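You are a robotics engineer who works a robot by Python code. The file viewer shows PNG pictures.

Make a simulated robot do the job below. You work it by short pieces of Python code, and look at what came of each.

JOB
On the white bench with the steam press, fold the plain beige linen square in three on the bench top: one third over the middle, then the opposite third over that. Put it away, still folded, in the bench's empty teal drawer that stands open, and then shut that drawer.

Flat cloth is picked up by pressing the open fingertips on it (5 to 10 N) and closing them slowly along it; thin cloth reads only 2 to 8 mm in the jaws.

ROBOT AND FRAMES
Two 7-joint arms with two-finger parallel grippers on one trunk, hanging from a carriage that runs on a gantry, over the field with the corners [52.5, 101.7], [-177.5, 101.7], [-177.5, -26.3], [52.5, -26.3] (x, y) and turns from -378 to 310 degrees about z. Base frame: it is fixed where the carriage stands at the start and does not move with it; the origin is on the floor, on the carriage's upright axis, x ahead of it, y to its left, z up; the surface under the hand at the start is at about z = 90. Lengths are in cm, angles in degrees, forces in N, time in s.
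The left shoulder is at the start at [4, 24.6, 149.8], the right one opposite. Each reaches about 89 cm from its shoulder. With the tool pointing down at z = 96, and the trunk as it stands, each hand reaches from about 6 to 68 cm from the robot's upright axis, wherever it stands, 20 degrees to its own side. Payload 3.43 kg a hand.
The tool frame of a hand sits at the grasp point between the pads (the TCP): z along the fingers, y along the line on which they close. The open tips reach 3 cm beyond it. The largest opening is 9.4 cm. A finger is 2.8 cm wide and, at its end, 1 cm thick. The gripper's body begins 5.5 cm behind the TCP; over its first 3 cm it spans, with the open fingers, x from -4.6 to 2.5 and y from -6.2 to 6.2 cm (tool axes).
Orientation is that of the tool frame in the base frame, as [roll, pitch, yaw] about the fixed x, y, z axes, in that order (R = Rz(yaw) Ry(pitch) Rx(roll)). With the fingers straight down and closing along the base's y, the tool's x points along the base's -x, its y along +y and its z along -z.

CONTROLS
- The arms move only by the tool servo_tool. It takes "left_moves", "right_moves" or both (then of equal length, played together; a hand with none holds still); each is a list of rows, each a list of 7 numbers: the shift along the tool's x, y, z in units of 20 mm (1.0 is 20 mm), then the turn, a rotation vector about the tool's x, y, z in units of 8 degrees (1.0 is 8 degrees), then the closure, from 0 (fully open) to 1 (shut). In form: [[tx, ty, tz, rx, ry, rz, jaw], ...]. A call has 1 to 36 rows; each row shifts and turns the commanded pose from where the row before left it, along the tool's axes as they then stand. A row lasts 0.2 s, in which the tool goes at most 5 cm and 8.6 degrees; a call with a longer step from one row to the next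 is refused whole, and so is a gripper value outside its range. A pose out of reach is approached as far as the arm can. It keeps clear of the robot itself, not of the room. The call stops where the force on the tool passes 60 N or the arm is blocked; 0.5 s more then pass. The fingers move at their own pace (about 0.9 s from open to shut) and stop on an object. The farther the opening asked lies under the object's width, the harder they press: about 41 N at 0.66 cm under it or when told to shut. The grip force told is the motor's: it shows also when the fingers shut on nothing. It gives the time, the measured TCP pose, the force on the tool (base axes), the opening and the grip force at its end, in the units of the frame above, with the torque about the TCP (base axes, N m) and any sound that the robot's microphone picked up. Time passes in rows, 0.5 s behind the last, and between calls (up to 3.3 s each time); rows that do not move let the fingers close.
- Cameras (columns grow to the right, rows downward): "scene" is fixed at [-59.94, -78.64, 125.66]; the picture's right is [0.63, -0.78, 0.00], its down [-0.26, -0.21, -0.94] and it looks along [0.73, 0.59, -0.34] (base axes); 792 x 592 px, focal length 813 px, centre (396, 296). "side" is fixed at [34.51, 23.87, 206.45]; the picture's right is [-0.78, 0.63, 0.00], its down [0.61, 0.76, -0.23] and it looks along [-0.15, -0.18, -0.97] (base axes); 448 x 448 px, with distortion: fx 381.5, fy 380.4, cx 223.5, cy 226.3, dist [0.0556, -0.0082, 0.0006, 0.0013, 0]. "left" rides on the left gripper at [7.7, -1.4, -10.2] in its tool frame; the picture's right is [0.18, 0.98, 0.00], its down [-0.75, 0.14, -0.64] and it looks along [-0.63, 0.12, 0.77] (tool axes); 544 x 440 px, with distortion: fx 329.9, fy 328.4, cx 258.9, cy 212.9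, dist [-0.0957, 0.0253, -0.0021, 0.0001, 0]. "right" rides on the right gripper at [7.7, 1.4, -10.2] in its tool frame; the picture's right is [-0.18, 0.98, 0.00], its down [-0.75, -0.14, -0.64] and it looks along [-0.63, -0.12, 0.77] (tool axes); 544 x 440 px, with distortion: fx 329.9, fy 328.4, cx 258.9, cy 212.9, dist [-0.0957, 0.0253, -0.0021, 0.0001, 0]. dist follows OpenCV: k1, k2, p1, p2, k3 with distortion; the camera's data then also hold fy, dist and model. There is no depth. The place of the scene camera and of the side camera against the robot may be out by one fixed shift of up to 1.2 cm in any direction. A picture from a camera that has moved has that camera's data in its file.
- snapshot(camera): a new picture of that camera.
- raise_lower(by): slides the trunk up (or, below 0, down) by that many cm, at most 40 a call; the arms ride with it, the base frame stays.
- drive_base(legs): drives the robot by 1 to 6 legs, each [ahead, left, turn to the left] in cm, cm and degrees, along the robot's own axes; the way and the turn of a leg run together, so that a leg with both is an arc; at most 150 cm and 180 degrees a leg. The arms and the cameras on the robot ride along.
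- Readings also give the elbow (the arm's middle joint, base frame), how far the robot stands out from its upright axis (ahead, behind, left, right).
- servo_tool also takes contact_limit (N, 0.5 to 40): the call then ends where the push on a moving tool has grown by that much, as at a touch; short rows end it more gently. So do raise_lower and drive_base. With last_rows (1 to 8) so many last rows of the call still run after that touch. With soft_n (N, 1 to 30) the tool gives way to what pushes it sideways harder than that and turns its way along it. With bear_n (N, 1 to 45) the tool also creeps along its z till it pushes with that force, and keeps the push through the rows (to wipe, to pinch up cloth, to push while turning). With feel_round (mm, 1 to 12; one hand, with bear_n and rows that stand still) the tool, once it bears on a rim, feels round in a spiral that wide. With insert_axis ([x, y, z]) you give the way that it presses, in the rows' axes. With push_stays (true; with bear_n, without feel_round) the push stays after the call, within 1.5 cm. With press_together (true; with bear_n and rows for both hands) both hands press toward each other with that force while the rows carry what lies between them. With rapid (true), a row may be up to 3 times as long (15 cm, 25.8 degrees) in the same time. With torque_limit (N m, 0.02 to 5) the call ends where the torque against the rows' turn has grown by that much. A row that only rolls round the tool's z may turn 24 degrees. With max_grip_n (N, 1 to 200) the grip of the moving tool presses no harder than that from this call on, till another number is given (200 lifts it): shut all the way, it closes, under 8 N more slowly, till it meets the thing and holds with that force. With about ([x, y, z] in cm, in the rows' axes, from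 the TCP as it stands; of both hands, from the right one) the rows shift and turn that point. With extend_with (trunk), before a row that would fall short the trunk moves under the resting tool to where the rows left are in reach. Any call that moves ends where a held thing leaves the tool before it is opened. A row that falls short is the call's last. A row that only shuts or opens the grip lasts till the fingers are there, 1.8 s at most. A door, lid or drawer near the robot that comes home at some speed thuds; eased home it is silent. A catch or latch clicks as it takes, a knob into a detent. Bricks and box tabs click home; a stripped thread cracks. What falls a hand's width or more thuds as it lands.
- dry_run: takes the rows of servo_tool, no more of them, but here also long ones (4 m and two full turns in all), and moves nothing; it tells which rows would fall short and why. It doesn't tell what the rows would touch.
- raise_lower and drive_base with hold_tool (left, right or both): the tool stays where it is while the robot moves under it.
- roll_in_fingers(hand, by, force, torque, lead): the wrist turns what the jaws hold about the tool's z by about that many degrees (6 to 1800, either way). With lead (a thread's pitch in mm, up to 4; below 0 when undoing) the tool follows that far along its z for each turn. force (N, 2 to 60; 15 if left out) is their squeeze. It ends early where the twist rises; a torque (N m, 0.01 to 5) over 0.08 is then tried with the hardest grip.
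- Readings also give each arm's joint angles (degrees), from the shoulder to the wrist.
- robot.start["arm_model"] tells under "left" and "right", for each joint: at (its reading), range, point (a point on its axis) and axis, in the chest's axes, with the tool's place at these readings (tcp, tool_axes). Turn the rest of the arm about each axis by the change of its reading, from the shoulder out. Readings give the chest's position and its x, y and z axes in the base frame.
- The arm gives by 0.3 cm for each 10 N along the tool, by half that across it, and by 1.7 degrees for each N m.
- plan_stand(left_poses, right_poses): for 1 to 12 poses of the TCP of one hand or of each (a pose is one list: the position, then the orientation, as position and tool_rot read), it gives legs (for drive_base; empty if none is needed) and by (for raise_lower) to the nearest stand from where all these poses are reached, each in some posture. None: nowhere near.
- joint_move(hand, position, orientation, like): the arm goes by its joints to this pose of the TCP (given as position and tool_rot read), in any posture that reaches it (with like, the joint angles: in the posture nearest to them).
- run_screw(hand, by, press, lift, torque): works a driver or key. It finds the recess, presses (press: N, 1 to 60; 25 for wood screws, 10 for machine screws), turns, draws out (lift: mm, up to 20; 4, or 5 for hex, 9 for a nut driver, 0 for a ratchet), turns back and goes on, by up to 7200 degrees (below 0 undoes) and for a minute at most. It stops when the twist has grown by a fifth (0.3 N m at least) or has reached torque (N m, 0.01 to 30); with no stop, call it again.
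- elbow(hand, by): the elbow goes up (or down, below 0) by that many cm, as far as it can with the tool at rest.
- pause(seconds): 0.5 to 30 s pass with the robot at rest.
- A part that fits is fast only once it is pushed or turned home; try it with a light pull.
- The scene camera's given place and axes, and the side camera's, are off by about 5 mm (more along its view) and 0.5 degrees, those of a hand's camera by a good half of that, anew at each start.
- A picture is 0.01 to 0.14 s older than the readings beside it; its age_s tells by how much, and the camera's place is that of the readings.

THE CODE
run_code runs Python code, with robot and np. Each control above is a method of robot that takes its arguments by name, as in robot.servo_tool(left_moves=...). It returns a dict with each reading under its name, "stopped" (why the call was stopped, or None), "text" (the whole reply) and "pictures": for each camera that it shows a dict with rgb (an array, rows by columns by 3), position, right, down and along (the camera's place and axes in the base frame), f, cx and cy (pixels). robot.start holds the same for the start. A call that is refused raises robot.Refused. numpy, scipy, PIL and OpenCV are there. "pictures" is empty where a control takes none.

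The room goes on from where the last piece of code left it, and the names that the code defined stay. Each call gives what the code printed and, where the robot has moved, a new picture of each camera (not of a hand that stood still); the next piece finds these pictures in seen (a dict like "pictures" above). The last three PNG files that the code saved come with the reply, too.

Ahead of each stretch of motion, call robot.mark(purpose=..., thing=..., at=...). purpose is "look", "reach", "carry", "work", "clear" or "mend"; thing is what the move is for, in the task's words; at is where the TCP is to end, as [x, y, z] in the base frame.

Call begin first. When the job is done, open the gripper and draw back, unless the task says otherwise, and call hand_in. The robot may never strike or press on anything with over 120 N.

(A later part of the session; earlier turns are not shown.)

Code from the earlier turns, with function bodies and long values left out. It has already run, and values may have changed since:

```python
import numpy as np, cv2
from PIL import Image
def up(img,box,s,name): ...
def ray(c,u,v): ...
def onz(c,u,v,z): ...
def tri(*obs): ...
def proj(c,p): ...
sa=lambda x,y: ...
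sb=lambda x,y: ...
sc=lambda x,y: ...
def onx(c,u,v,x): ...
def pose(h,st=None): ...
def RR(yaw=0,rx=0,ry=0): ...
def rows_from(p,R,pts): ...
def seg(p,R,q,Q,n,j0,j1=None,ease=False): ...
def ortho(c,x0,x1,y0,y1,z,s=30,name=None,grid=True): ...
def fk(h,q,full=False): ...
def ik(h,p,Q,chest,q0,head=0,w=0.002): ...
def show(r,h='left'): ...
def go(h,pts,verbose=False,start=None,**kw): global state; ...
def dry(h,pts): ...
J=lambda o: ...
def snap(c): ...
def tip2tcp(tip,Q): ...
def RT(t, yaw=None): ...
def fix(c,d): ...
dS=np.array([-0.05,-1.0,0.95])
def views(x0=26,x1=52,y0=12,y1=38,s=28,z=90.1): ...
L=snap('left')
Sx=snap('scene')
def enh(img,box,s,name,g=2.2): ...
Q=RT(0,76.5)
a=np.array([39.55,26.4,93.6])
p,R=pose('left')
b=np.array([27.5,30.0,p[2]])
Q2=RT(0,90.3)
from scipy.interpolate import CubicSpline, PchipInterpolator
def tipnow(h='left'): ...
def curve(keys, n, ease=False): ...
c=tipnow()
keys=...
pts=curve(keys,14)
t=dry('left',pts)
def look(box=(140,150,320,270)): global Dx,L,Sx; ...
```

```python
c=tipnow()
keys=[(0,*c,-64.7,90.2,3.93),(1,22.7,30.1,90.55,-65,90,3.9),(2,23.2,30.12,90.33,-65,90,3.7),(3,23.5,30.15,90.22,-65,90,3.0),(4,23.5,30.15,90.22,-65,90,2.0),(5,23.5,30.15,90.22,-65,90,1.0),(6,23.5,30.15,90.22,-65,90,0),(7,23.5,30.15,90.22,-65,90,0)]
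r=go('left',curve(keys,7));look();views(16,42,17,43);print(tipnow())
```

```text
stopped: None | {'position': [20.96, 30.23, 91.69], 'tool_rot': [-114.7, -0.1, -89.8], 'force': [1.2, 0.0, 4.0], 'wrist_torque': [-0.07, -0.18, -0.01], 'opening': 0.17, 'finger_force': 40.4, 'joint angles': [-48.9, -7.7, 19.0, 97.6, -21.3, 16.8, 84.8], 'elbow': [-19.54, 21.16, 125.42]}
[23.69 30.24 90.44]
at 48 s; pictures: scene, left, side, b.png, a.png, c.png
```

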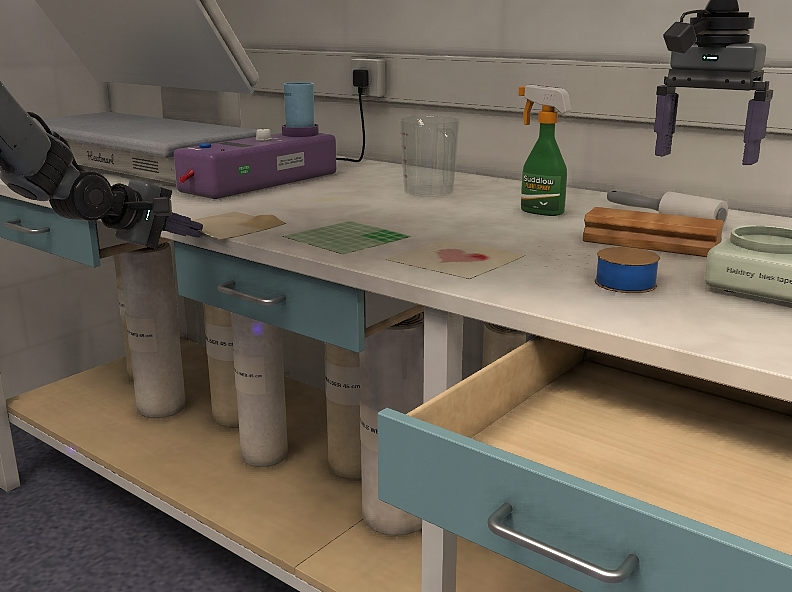

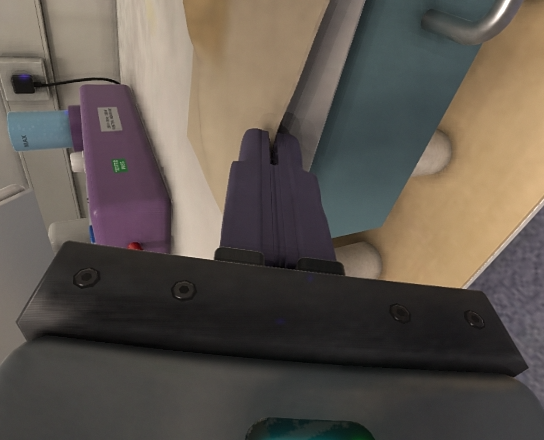

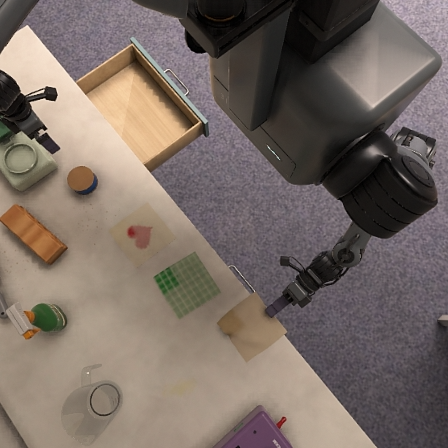

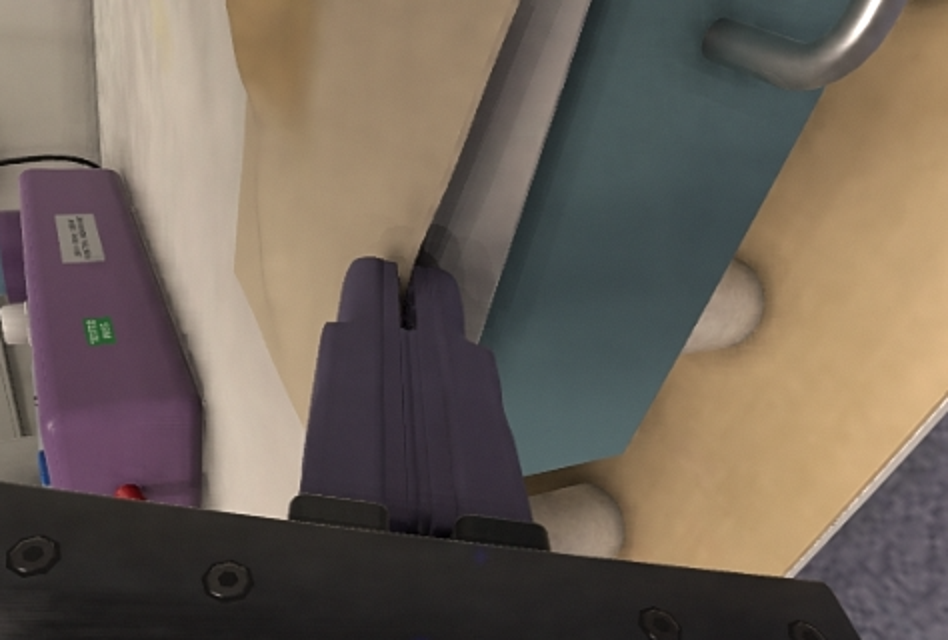

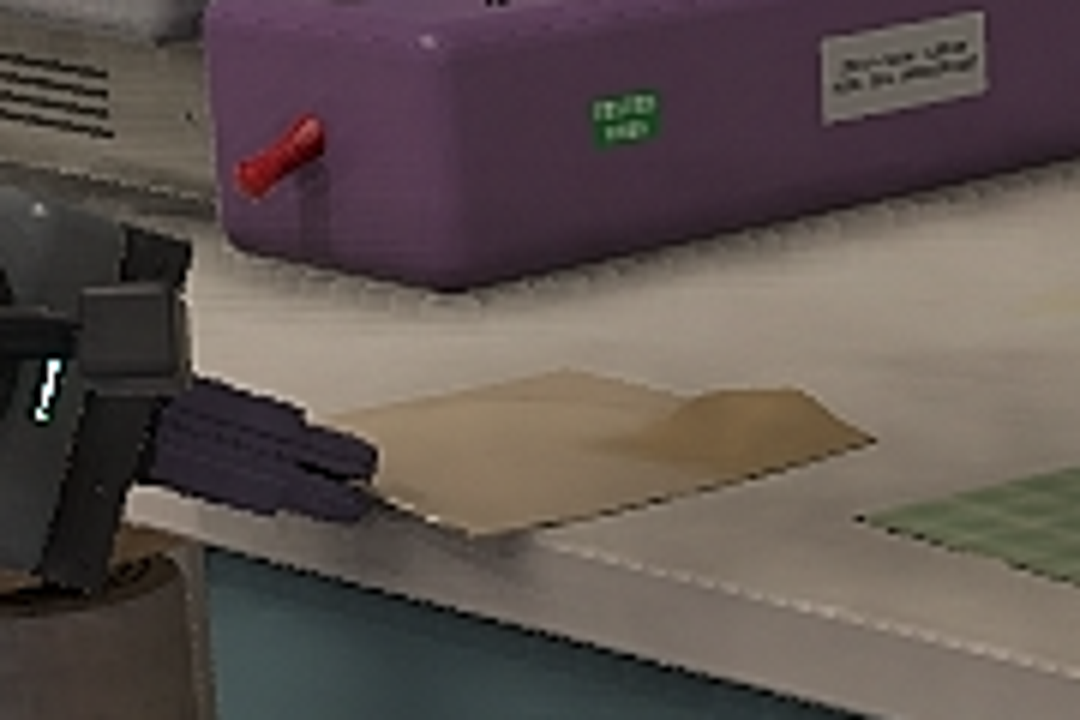

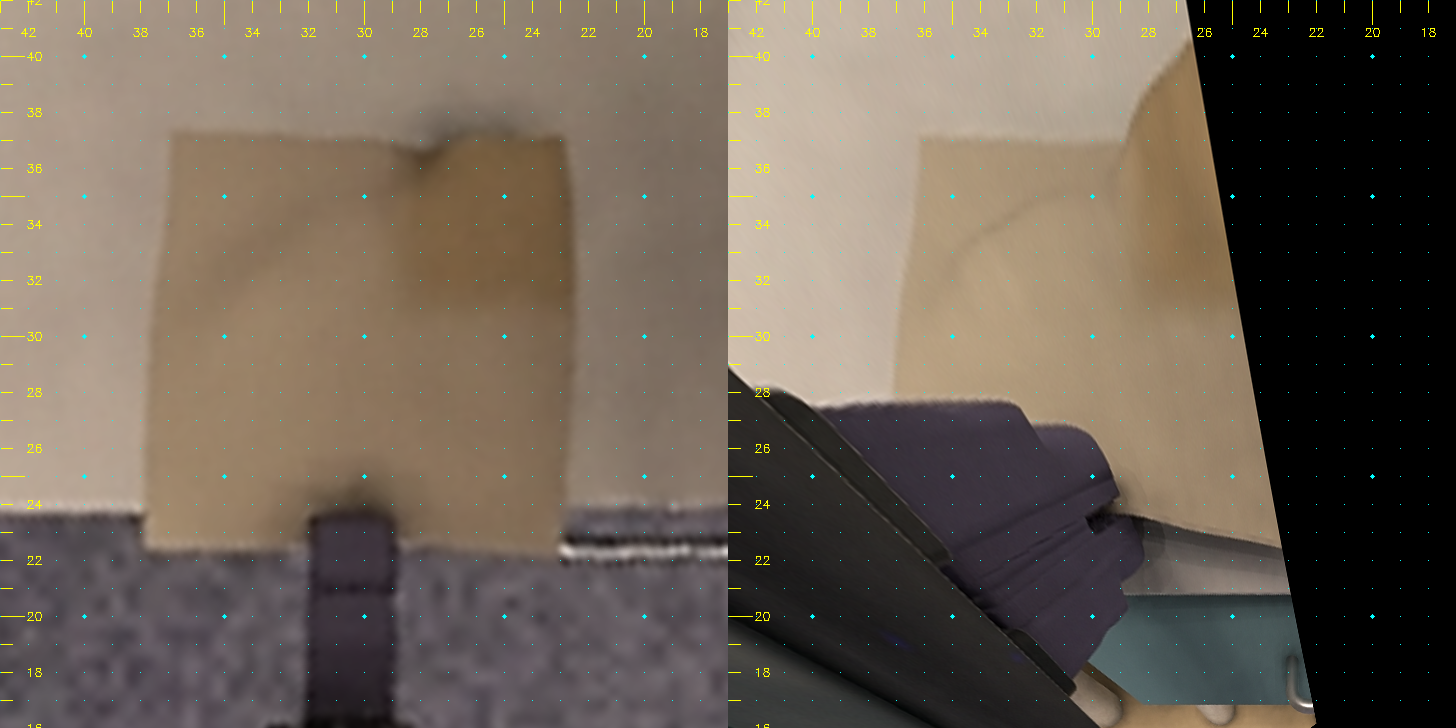

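```python
robot.mark(purpose='work',thing='fold the near third of the beige linen square over the middle',at=[32.8,30.2,93.7])
c=tipnow()
keys=[(0,*c,-65,90.2,0),(1,23.75,30.2,91.2,-56,90,0),(2,24.1,30.2,91.9,-44,90,0),(3.5,24.9,30.2,92.8,-26,90,0),(5,25.9,30.2,93.45,-8,90,0),(6.5,27.1,30.2,93.75,8,90,0),(8,28.3,30.2,93.6,20,90,0)]
pts=curve(keys,13)
t=dry('left',pts)
if 'short' not in t:
    r=go('left',pts);look();views(16,42,17,43);print(tipnow())
```

```text
every row is in reach
stopped: None | {'position': [29.3, 30.13, 96.19], 'tool_rot': [159.8, 0.5, -90.4], 'force': [0.6, 0.8, -0.2], 'wrist_torque': [-0.02, -0.03, 0.02], 'opening': 0.17, 'finger_force': 41.0, 'joint angles': [-8.5, -8.3, 21.1, 102.2, -32.5, -113.4, 100.6], 'elbow': [1.74, 20.71, 116.37]}
[28.26 30.16 93.37]
at 51 s; pictures: scene, left, side, b.png, a.png, c.png
```

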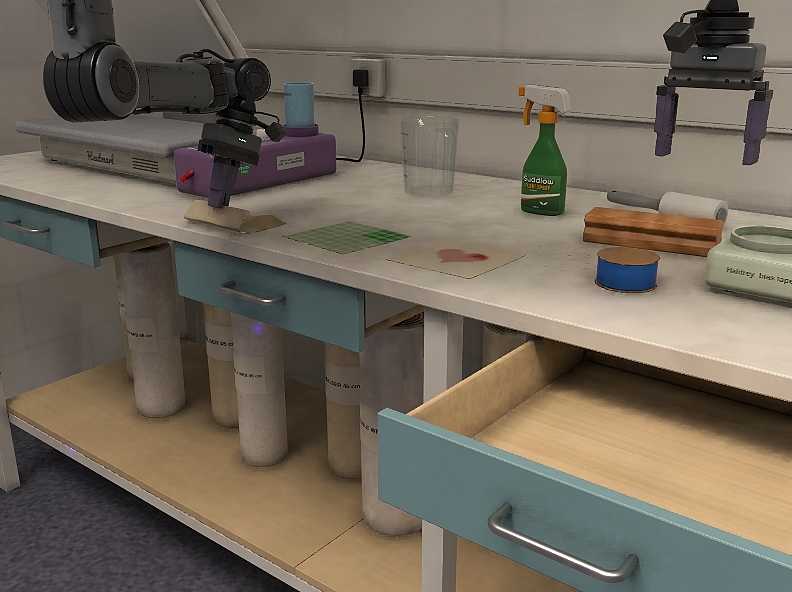

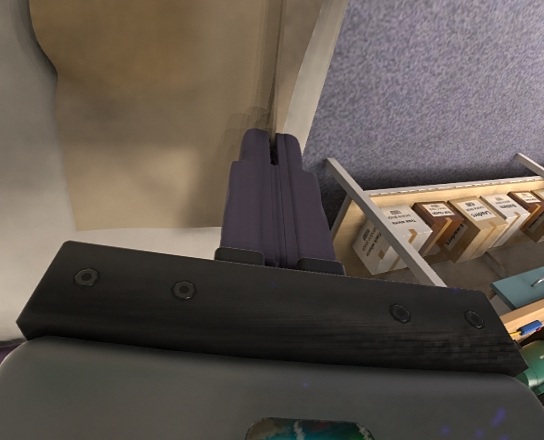

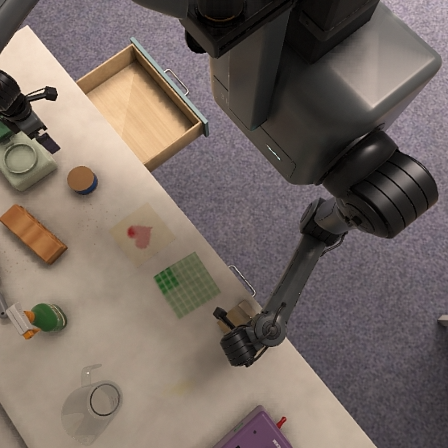

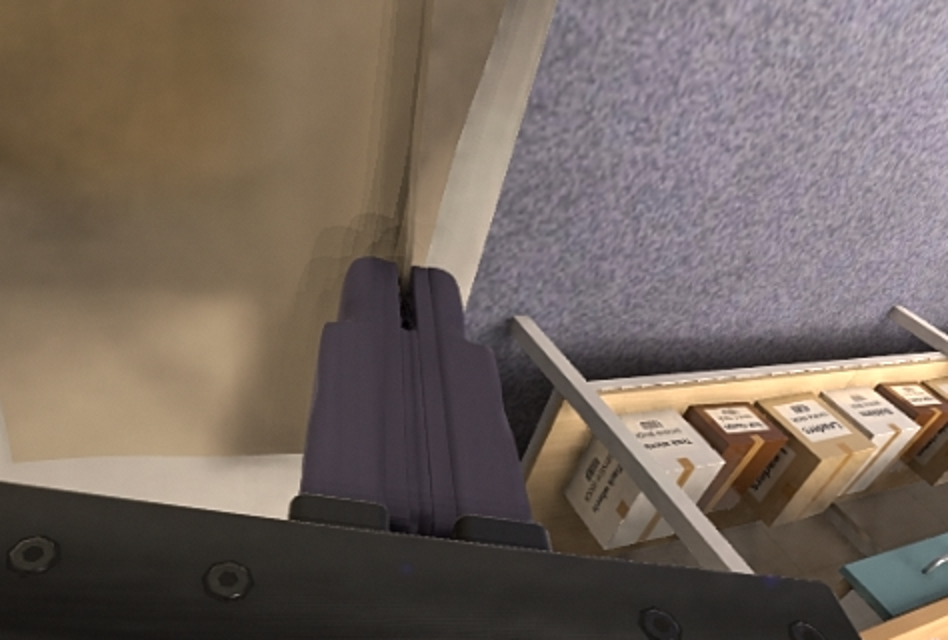

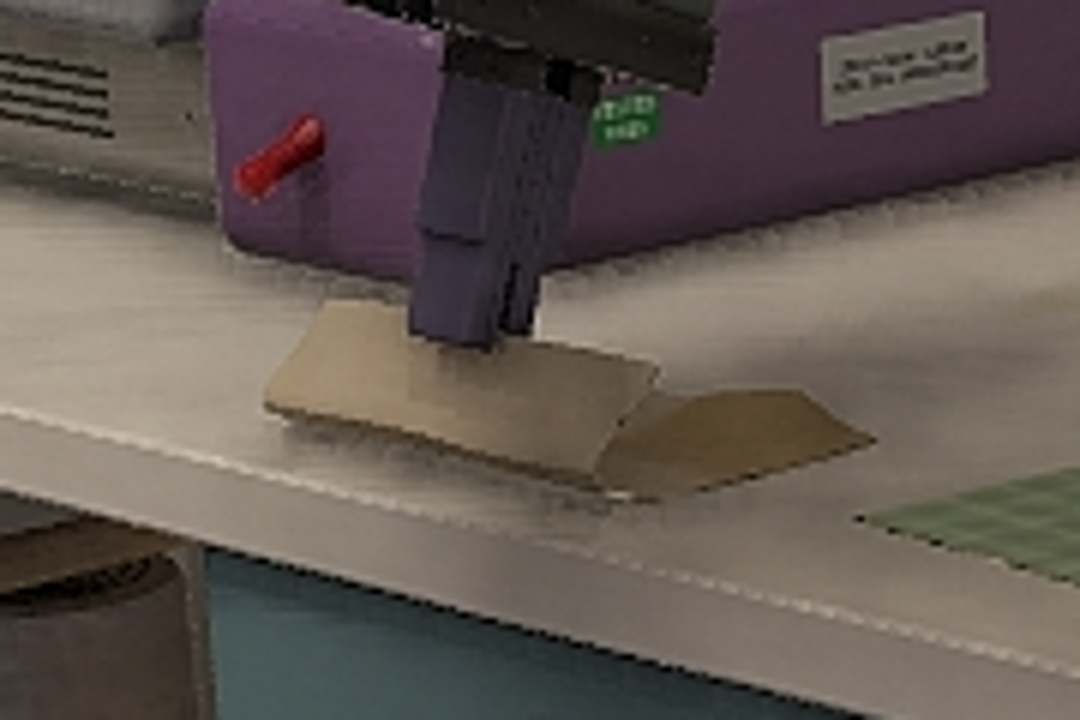

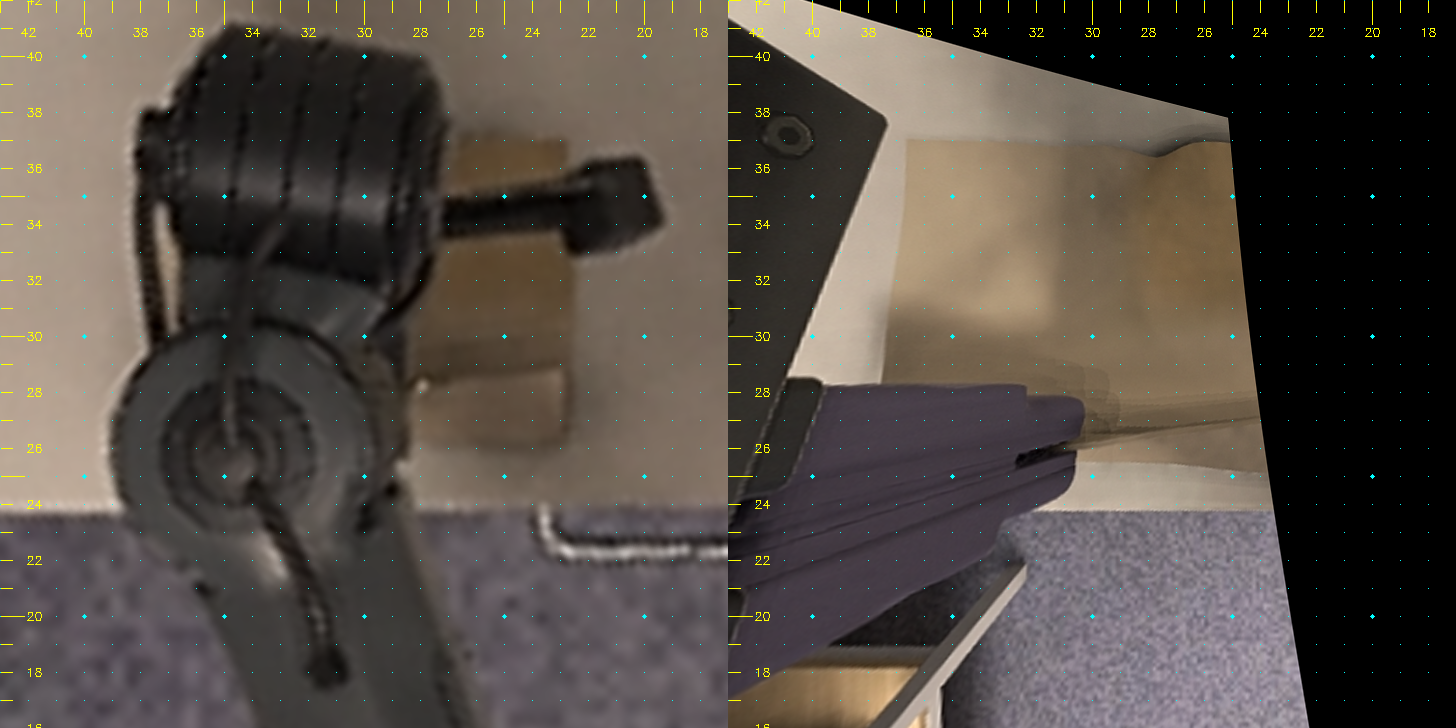

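```python
def ony(c,u,v,y):
    o,r=ray(c,u,v); return o+r*(y-o[1])/r[1]
Sf=fix(Sx,dS)
def profile(c,y,x0,x1,z0,z1,s=70,name='a.png'):
    xs=np.arange(x0,x1,1/s);zs=np.arange(z1,z0,-1/s)
    Z,X=np.meshgrid(zs,xs,indexing='ij')
    uv=proj(c,np.stack([X.ravel(),np.full(X.size,y),Z.ravel()],1)).reshape(*X.shape,2).astype(np.float32)
    im=cv2.remap(np.ascontiguousarray(c['rgb']),uv[...,0],uv[...,1],cv2.INTER_CUBIC)
    im=np.clip((im.astype(float)-110)*1.8+130,0,255).astype(np.uint8)
    for x in range(int(np.ceil(x0)),int(x1)+1):
        cv2.putText(im,str(x),(int((x-x0)*s)-8,14),0,0.45,(255,255,0),1)
        for z in range(int(np.ceil(z0)),int(z1)+1):
            cv2.circle(im,(int((x-x0)*s),int((z1-z)*s)),1,(0,255,255),-1)
    for z in range(int(np.ceil(z0)),int(z1)+1): cv2.putText(im,str(z),(2,int((z1-z)*s)+4),0,0.45,(255,255,0),1)
    Image.fromarray(im).save(name)
profile(Sf,22.7,22,39,88,97)
enh(Sx['rgb'],(175,190,295,245),10,'b.png',1.8)
```

```text
at 51 s; pictures: a.png, b.png
```

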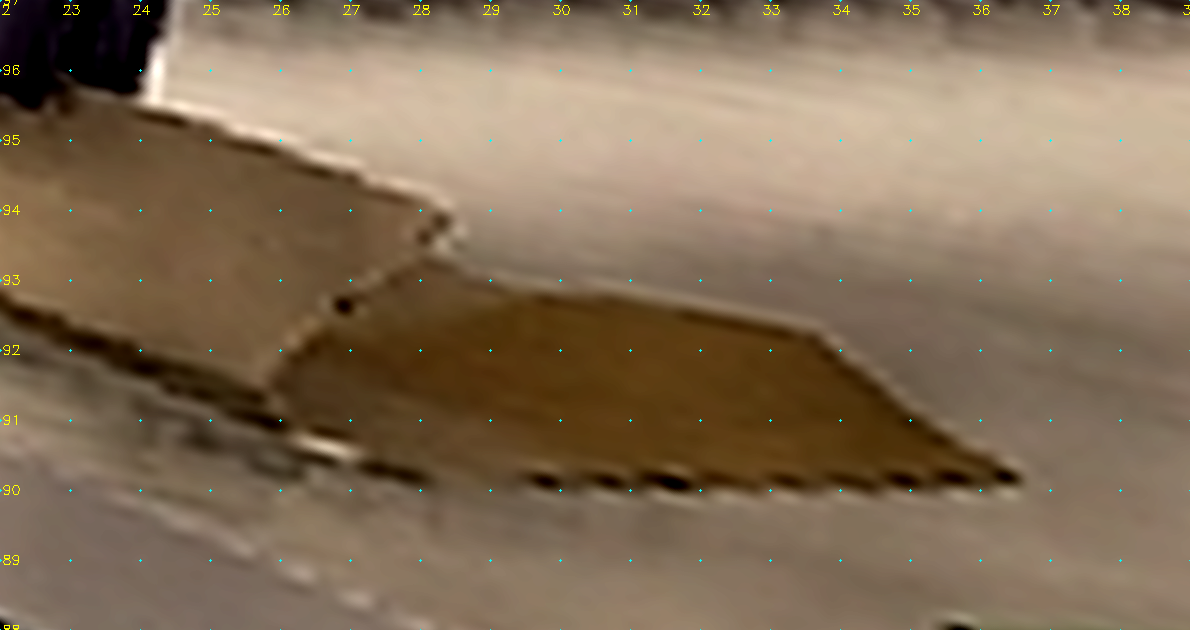

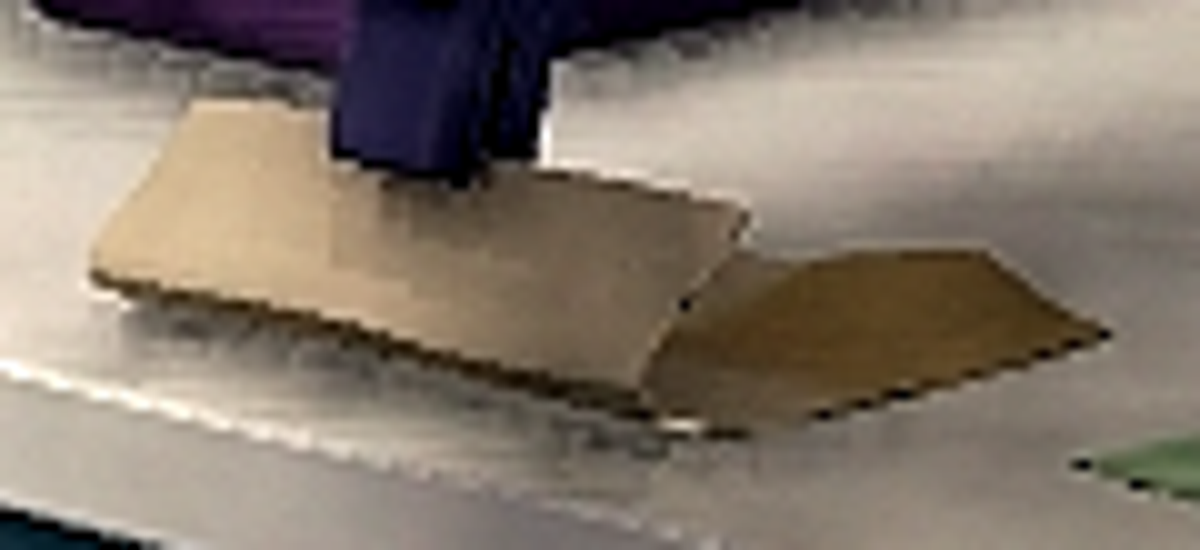

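```python
c=tipnow()
keys=[(0,*c,20,89.7,0),(1,29.0,30.17,92.85,24,90,0),(2,29.55,30.17,92.2,28,90,0),(3,29.85,30.17,91.6,32,90,0),(4,29.95,30.17,91.25,34,90,0)]
pts=curve(keys,5)
t=dry('left',pts)
if 'short' not in t:
    r=go('left',pts);look();views(16,42,17,43);print(tipnow())
    profile(fix(Sx,dS),22.7,22,39,88,97,name='b.png')
```

```text
left hand would fall short: row 3, 4 (row 3: joint 6 at its end (1 is at the shoulder); short by 0.8 cm and 3.0 degrees; another posture of the arm reaches the last pose; with extend_with the robot looks for a place from which the rows are in reach)
at 51 s; pictures: scene, side
```

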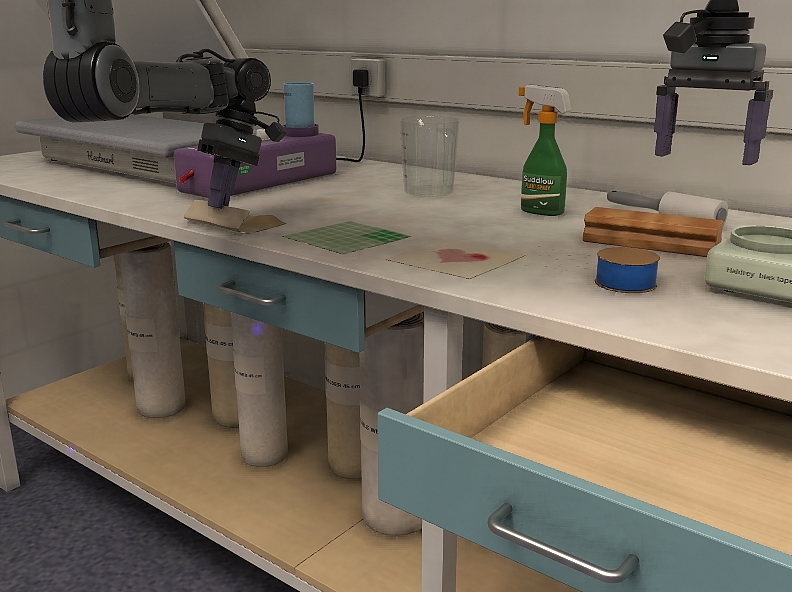

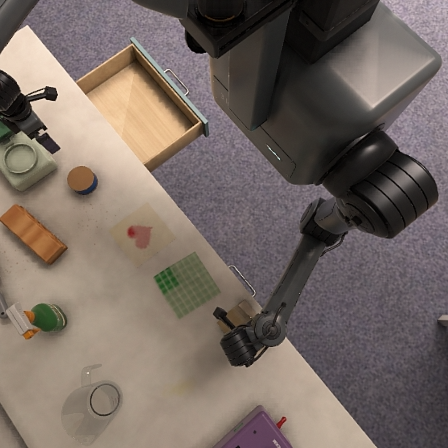

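```python
keys=[(0,*c,20,89.7,0),(1,28.95,30.17,92.9,21,90,0),(2,29.45,30.17,92.3,23,90,0),(3,29.75,30.17,91.75,25,90,0),(4,29.85,30.17,91.4,26,90,0)]
pts=curve(keys,5)
t=dry('left',pts)
if 'short' not in t:
    r=go('left',pts);look();views(16,42,17,43);print(tipnow())
    profile(fix(Sx,dS),22.7,22,39,88,97,name='a.png')
```

```text
every row is in reach
stopped: None | {'position': [31.13, 30.35, 94.01], 'tool_rot': [154.2, -0.3, -89.9], 'force': [-0.3, -0.3, 0.2], 'wrist_torque': [-0.01, -0.04, -0.01], 'opening': 0.17, 'finger_force': 40.8, 'joint angles': [-2.9, -5.6, 19.9, 91.4, -30.4, -114.6, 101.5], 'elbow': [5.19, 22.56, 115.96]}
[29.82 30.33 91.31]
at 52 s; pictures: scene, left, side, b.png, c.png, a.png
```

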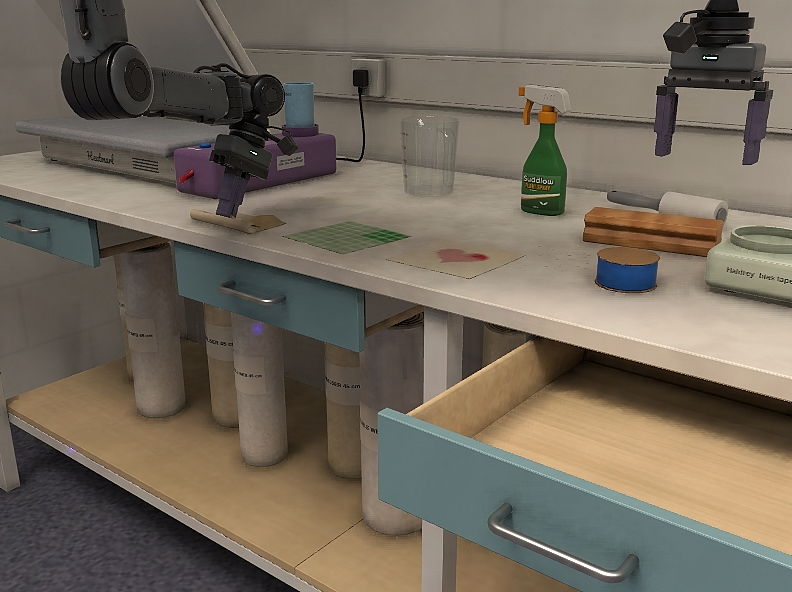

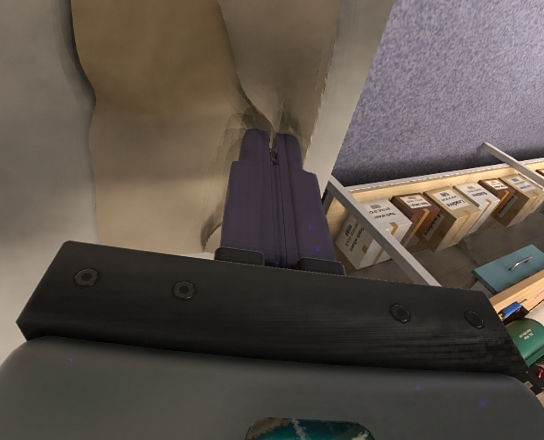

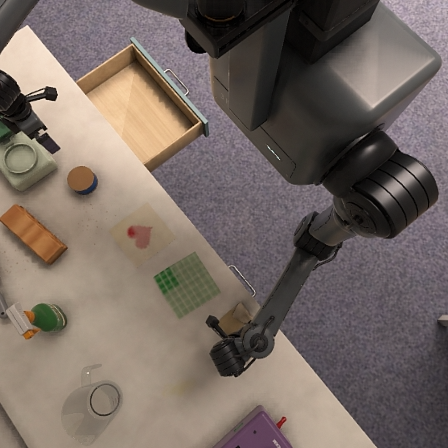

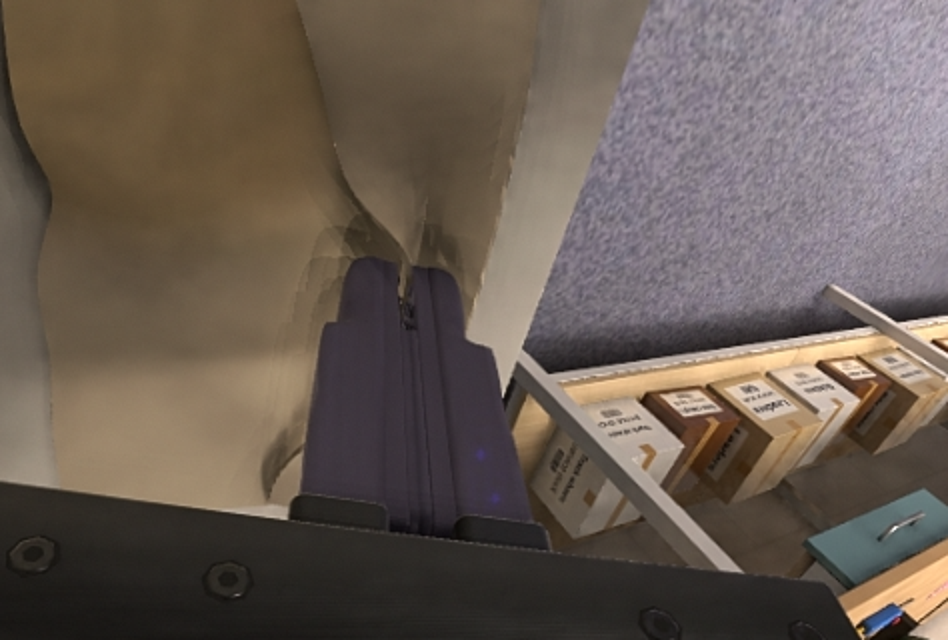

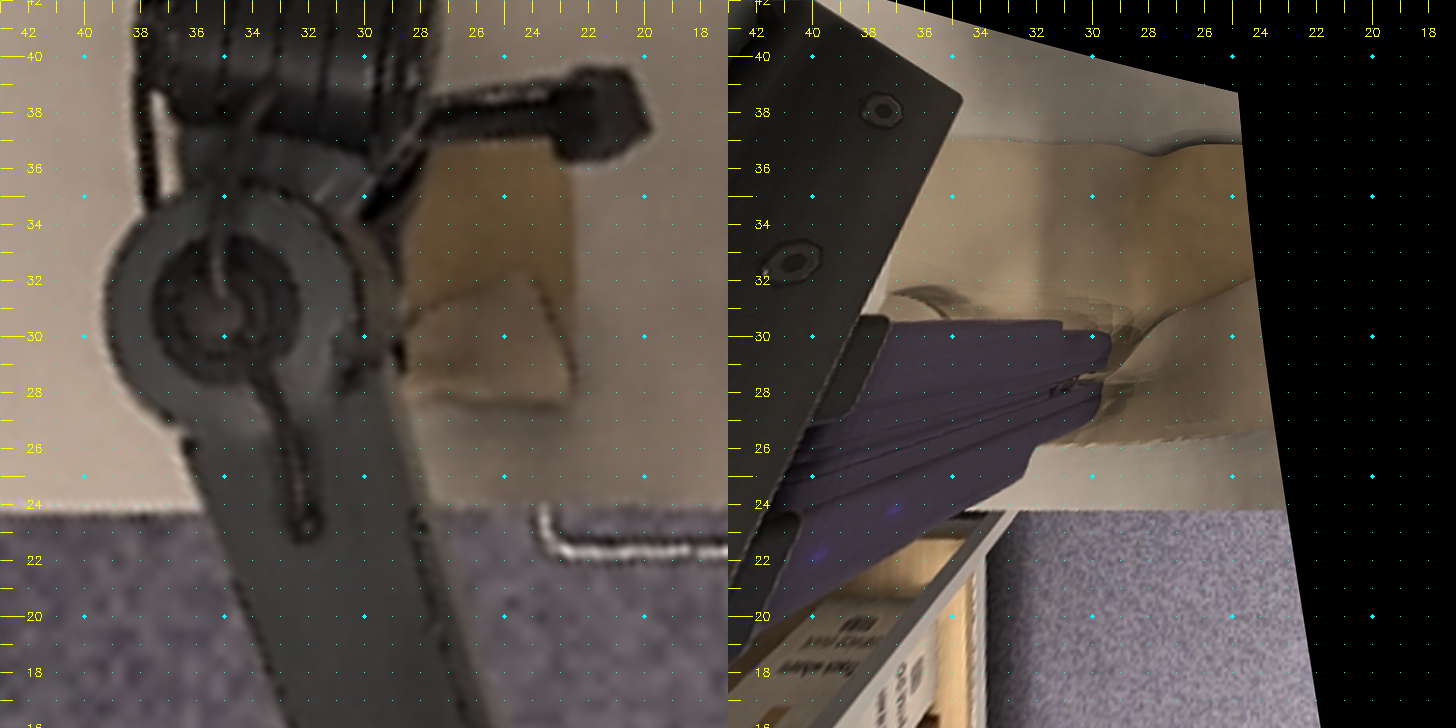

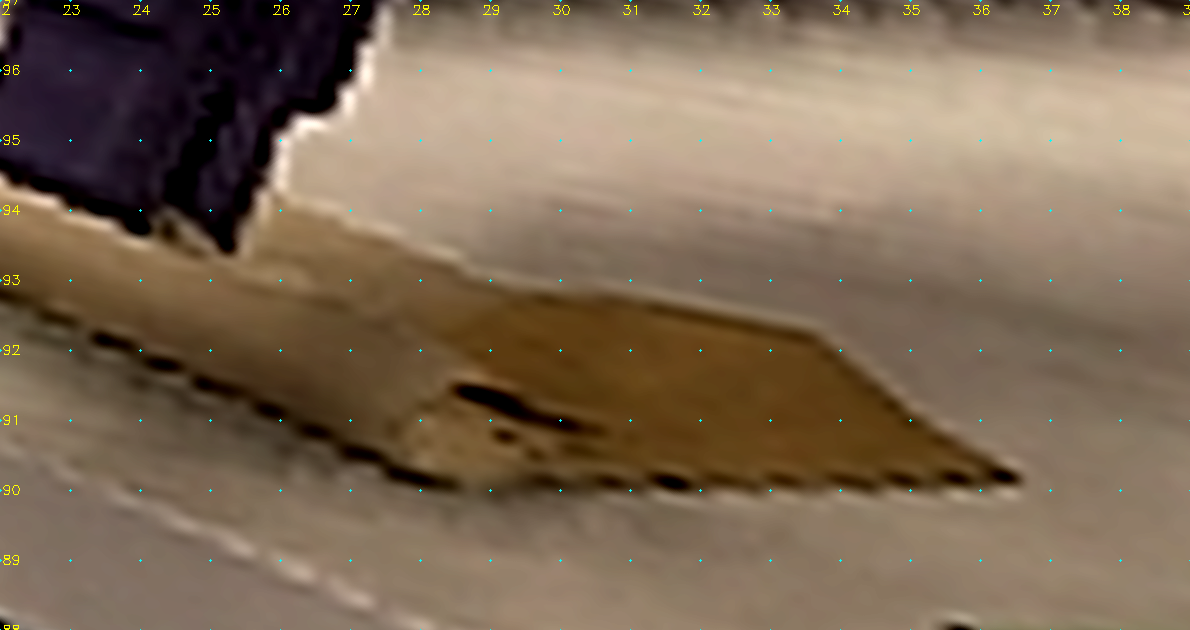

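```python
robot.mark(purpose='clear',thing='let go of the first flap of the beige linen square',at=[33.0,30.2,97.5])
c=tipnow()
keys=[(0,*c,25.8,90,0),(1,29.9,30.3,91.35,26,90,0.9),(2,30.1,30.3,91.4,26,90,1.4),(3,30.5,30.3,91.4,26,90,1.4),(4,31.3,30.3,91.45,25,90,1.4),(5,32.2,30.3,91.6,23,90,1.4),(6,32.9,30.3,92.2,19,90,1.6),(7,33.2,30.3,93.2,13,90,2.2),(8,33.1,30.3,94.2,6,90,3.0),(9,32.9,30.3,94.8,0,90,3.6)]
pts=curve(keys,9)
t=dry('left',pts)
if 'short' not in t:
    r=go('left',pts);look();views(16,42,17,43);print(tipnow())
    profile(fix(Sx,dS),22.7,22,39,88,97,name='b.png')
```

```text
every row is in reach
stopped: None | {'position': [33.08, 30.23, 97.77], 'tool_rot': [179.8, -0.1, -90.0], 'force': [0.6, -0.5, 0.7], 'wrist_torque': [0.02, 0.0, -0.03], 'opening': 3.57, 'finger_force': 0.1, 'joint angles': [-13.2, -9.3, 21.7, 111.1, -32.4, -96.6, 99.1], 'elbow': [-0.86, 20.24, 116.45]}
[33.07 30.22 94.77]
at 54 s; pictures: scene, left, side, a.png, c.png, b.png
```

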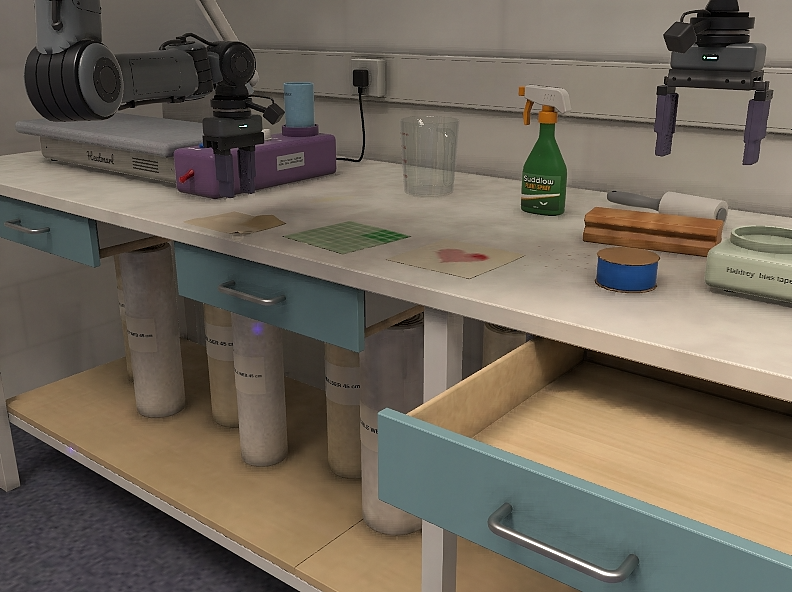

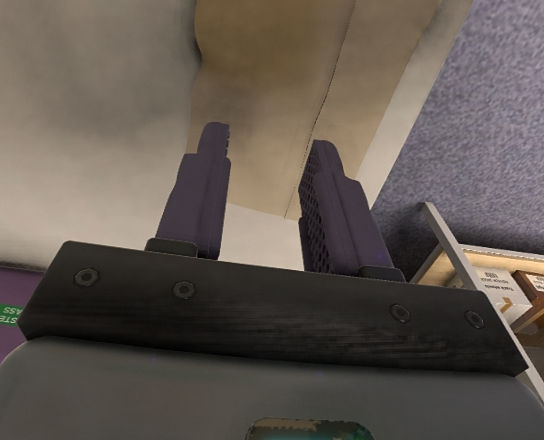

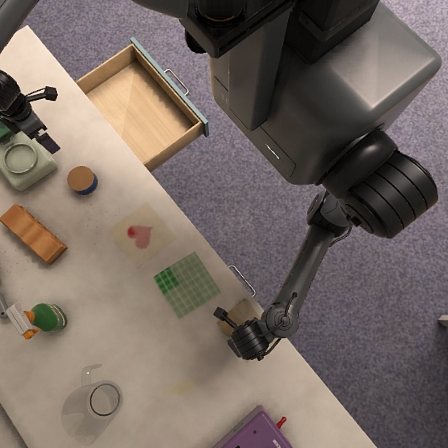

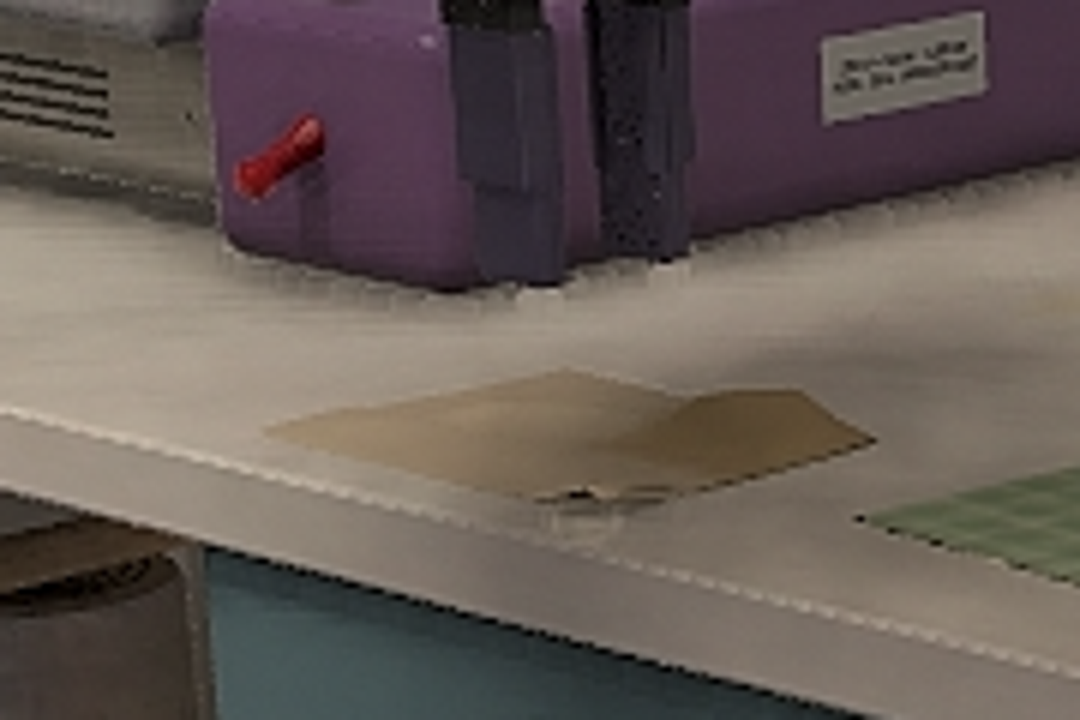

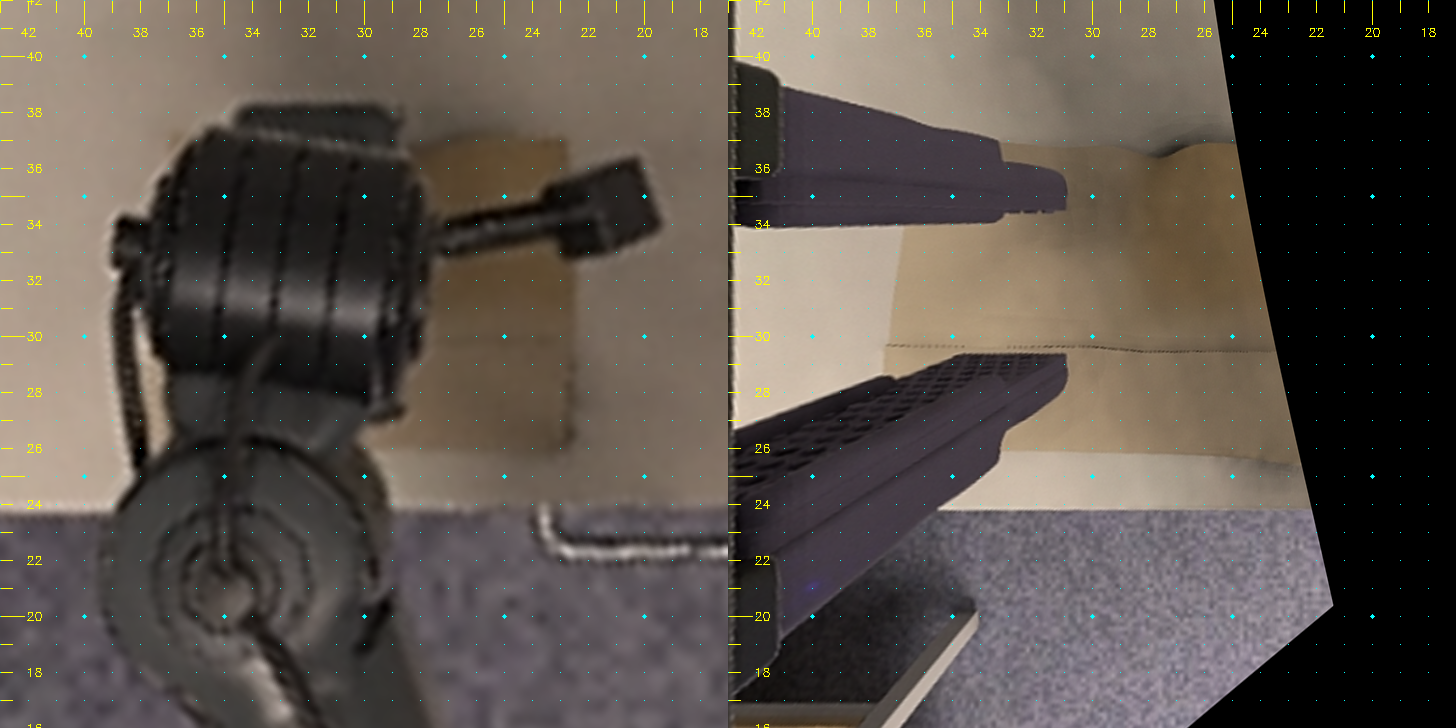

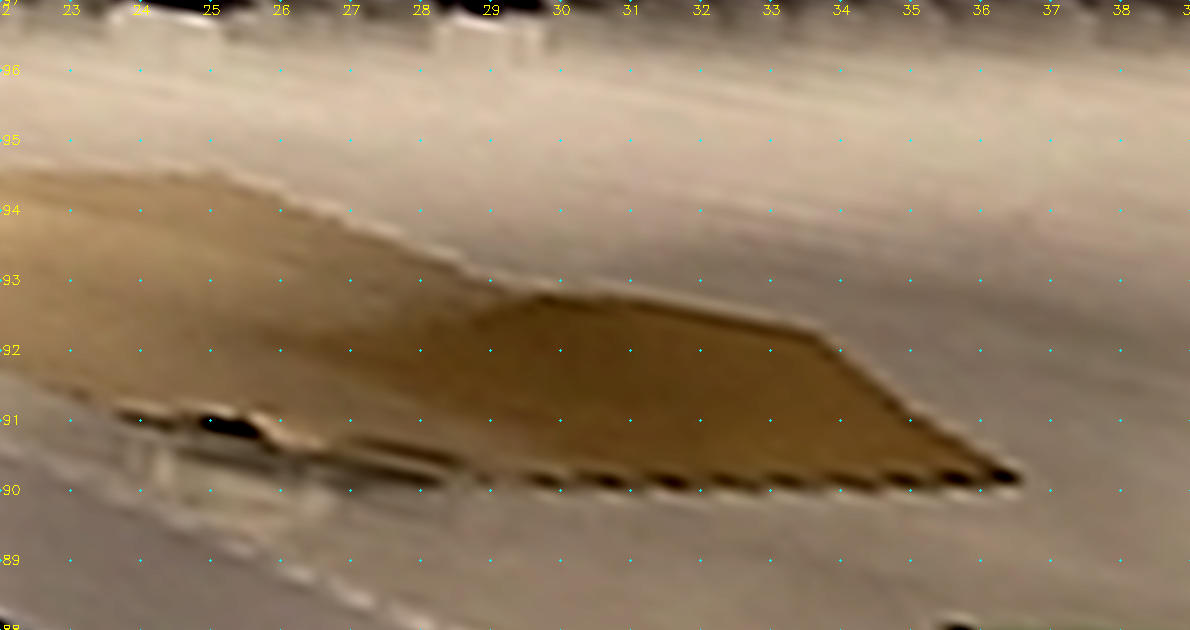

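```python
c=tipnow()
down=curve([(0,*c,0,90,3.57),(1,32.5,30.2,92.8,0,90,2.0),(2,32.2,30.15,91.3,0,90,1.5),(3,32.15,30.15,90.65,0,90,1.5)],4)
spinkeys=[(0,32.15,30.15,90.6,0,90,1.5),(2.5,33.5,30.2,90.6,0,45,1.5),(5,33.2,30.2,90.6,0,-2,1.5),(7,31.9,30.2,90.6,0,-40,1.5),(8.5,30.2,30.2,90.6,0,-68,1.5),(10,28.1,30.2,90.6,0,-86,1.5),(11,27.1,30.2,90.6,0,-89.1,1.5)]
spin=curve(spinkeys,28,ease=True)
print(np.abs(np.array(rows_from(*pose('left'),down+spin))).max(0))
t=dry('left',down+spin)
def swing(c,yaw,y=30.2):
    return [(0,*c,0,yaw,1.5),(1.5,c[0]-0.2,y,91.7,-2,yaw,2.0),(3,26,y,93.0,-12,yaw,3.0),(5,24,y,93.8,-25,yaw,3.8),(7,22,y,93.8,-38,yaw,4),(9,20.7,y,93.1,-51,yaw,4),(11,20.5,y,92.1,-61,yaw,4),(12.5,21.3,y,91.35,-65,yaw,4),(14,22.3,y,90.85,-65,yaw,4)]
def RT(t,yaw=90):  # lean about the base's y (body toward +x for t>0), after the yaw
    return RR(yaw,ry=t)
long=down[-1:]+curve(spinkeys,7)+curve(swing((27.1,30.2,90.2),-90),7)+curve([(0,22.3,30.2,90.85,-65,-90,0),(1,24,30.2,92,-45,-90,0),(2,26,30.2,94,-10,-90,0),(3,29,30.2,94.3,18,-90,0),(4,32,30.2,91.4,26,-90,0)],12)
t=dry('left',long)
```

```text
[0.17 0.28 0.76 0.02 0.01 1.12 0.84]
every row is in reach
every row is in reach
at 54 s; pictures: scene, side
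```

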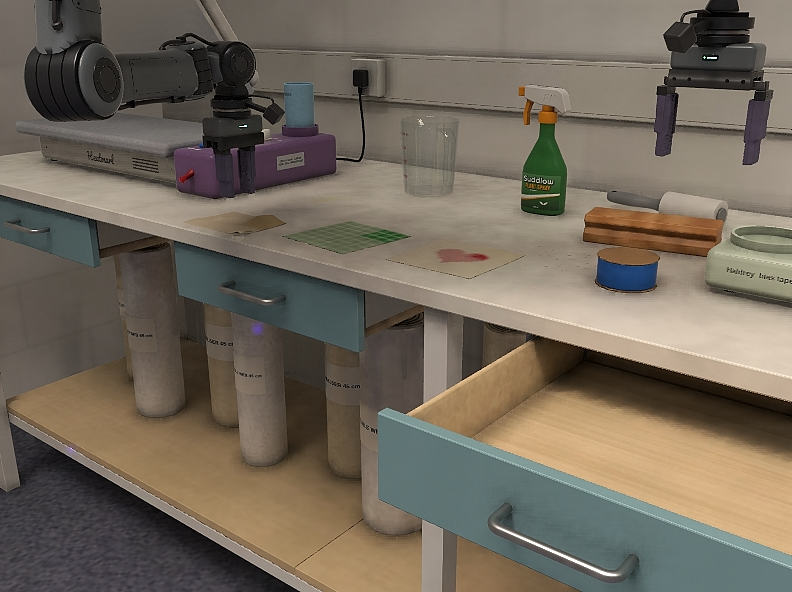

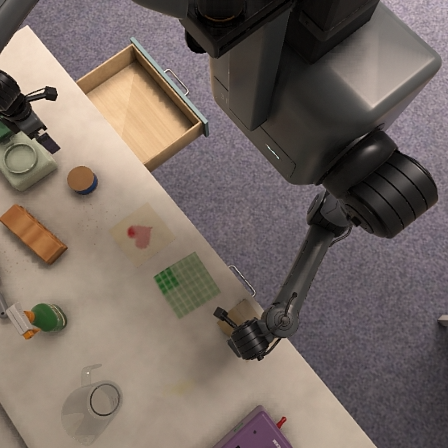

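```python
robot.mark(purpose='reach',thing='unfolded part of the beige linen square',at=[32.15,30.15,93.2])
r=go('left',down);print(tipnow())
robot.mark(purpose='work',thing='turn the beige linen square round so that its opposite edge juts over the bench edge',at=[27.1,30.2,93.2])
p,R=pose('left');c=tipnow()
spinkeys=[(0,*c,0,90,1.5),(2.5,33.5,30.2,c[2],0,45,1.5),(5,33.2,30.2,c[2],0,-2,1.5),(7,31.9,30.2,c[2],0,-40,1.5),(8.5,30.2,30.2,c[2],0,-68,1.5),(10,28.1,30.2,c[2],0,-86,1.5),(11,27.1,30.2,c[2],0,-89.1,1.5)]
pts=[(p,R,J(1.5))]*5+curve(spinkeys,30,ease=True)+curve(spinkeys,1)
print(np.abs(np.array(rows_from(p,R,pts))).max(0))
r=go('left',pts,bear_n=5);look();views(16,42,17,43);print(tipnow())
```

```text
stopped: None | {'position': [31.95, 30.21, 93.72], 'tool_rot': [179.8, -0.1, -90.0], 'force': [-0.2, -0.2, 0.4], 'wrist_torque': [-0.02, 0.02, -0.02], 'opening': 1.48, 'finger_force': 0.0, 'joint angles': [-15.8, -4.9, 18.3, 105.5, -30.8, -89.1, 102.0], 'elbow': [-1.83, 22.87, 116.47]}
[31.94 30.2  90.72]
[0.16 0.26 0.   0.02 0.01 1.05 0.84]
stopped: None | {'position': [27.21, 30.16, 93.12], 'tool_rot': [179.7, 0.0, 91.0], 'force': [1.0, 0.4, 4.3], 'wrist_torque': [0.0, 0.0, -0.04], 'opening': 1.47, 'finger_force': 0.2, 'joint angles': [-16.4, 2.8, 20.7, 104.0, -84.6, -81.7, -23.6], 'elbow': [-2.59, 27.32, 116.54]}
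[27.23 30.16 90.12]
at 63 s; pictures: scene, left, side, b.png, a.png, c.png
```

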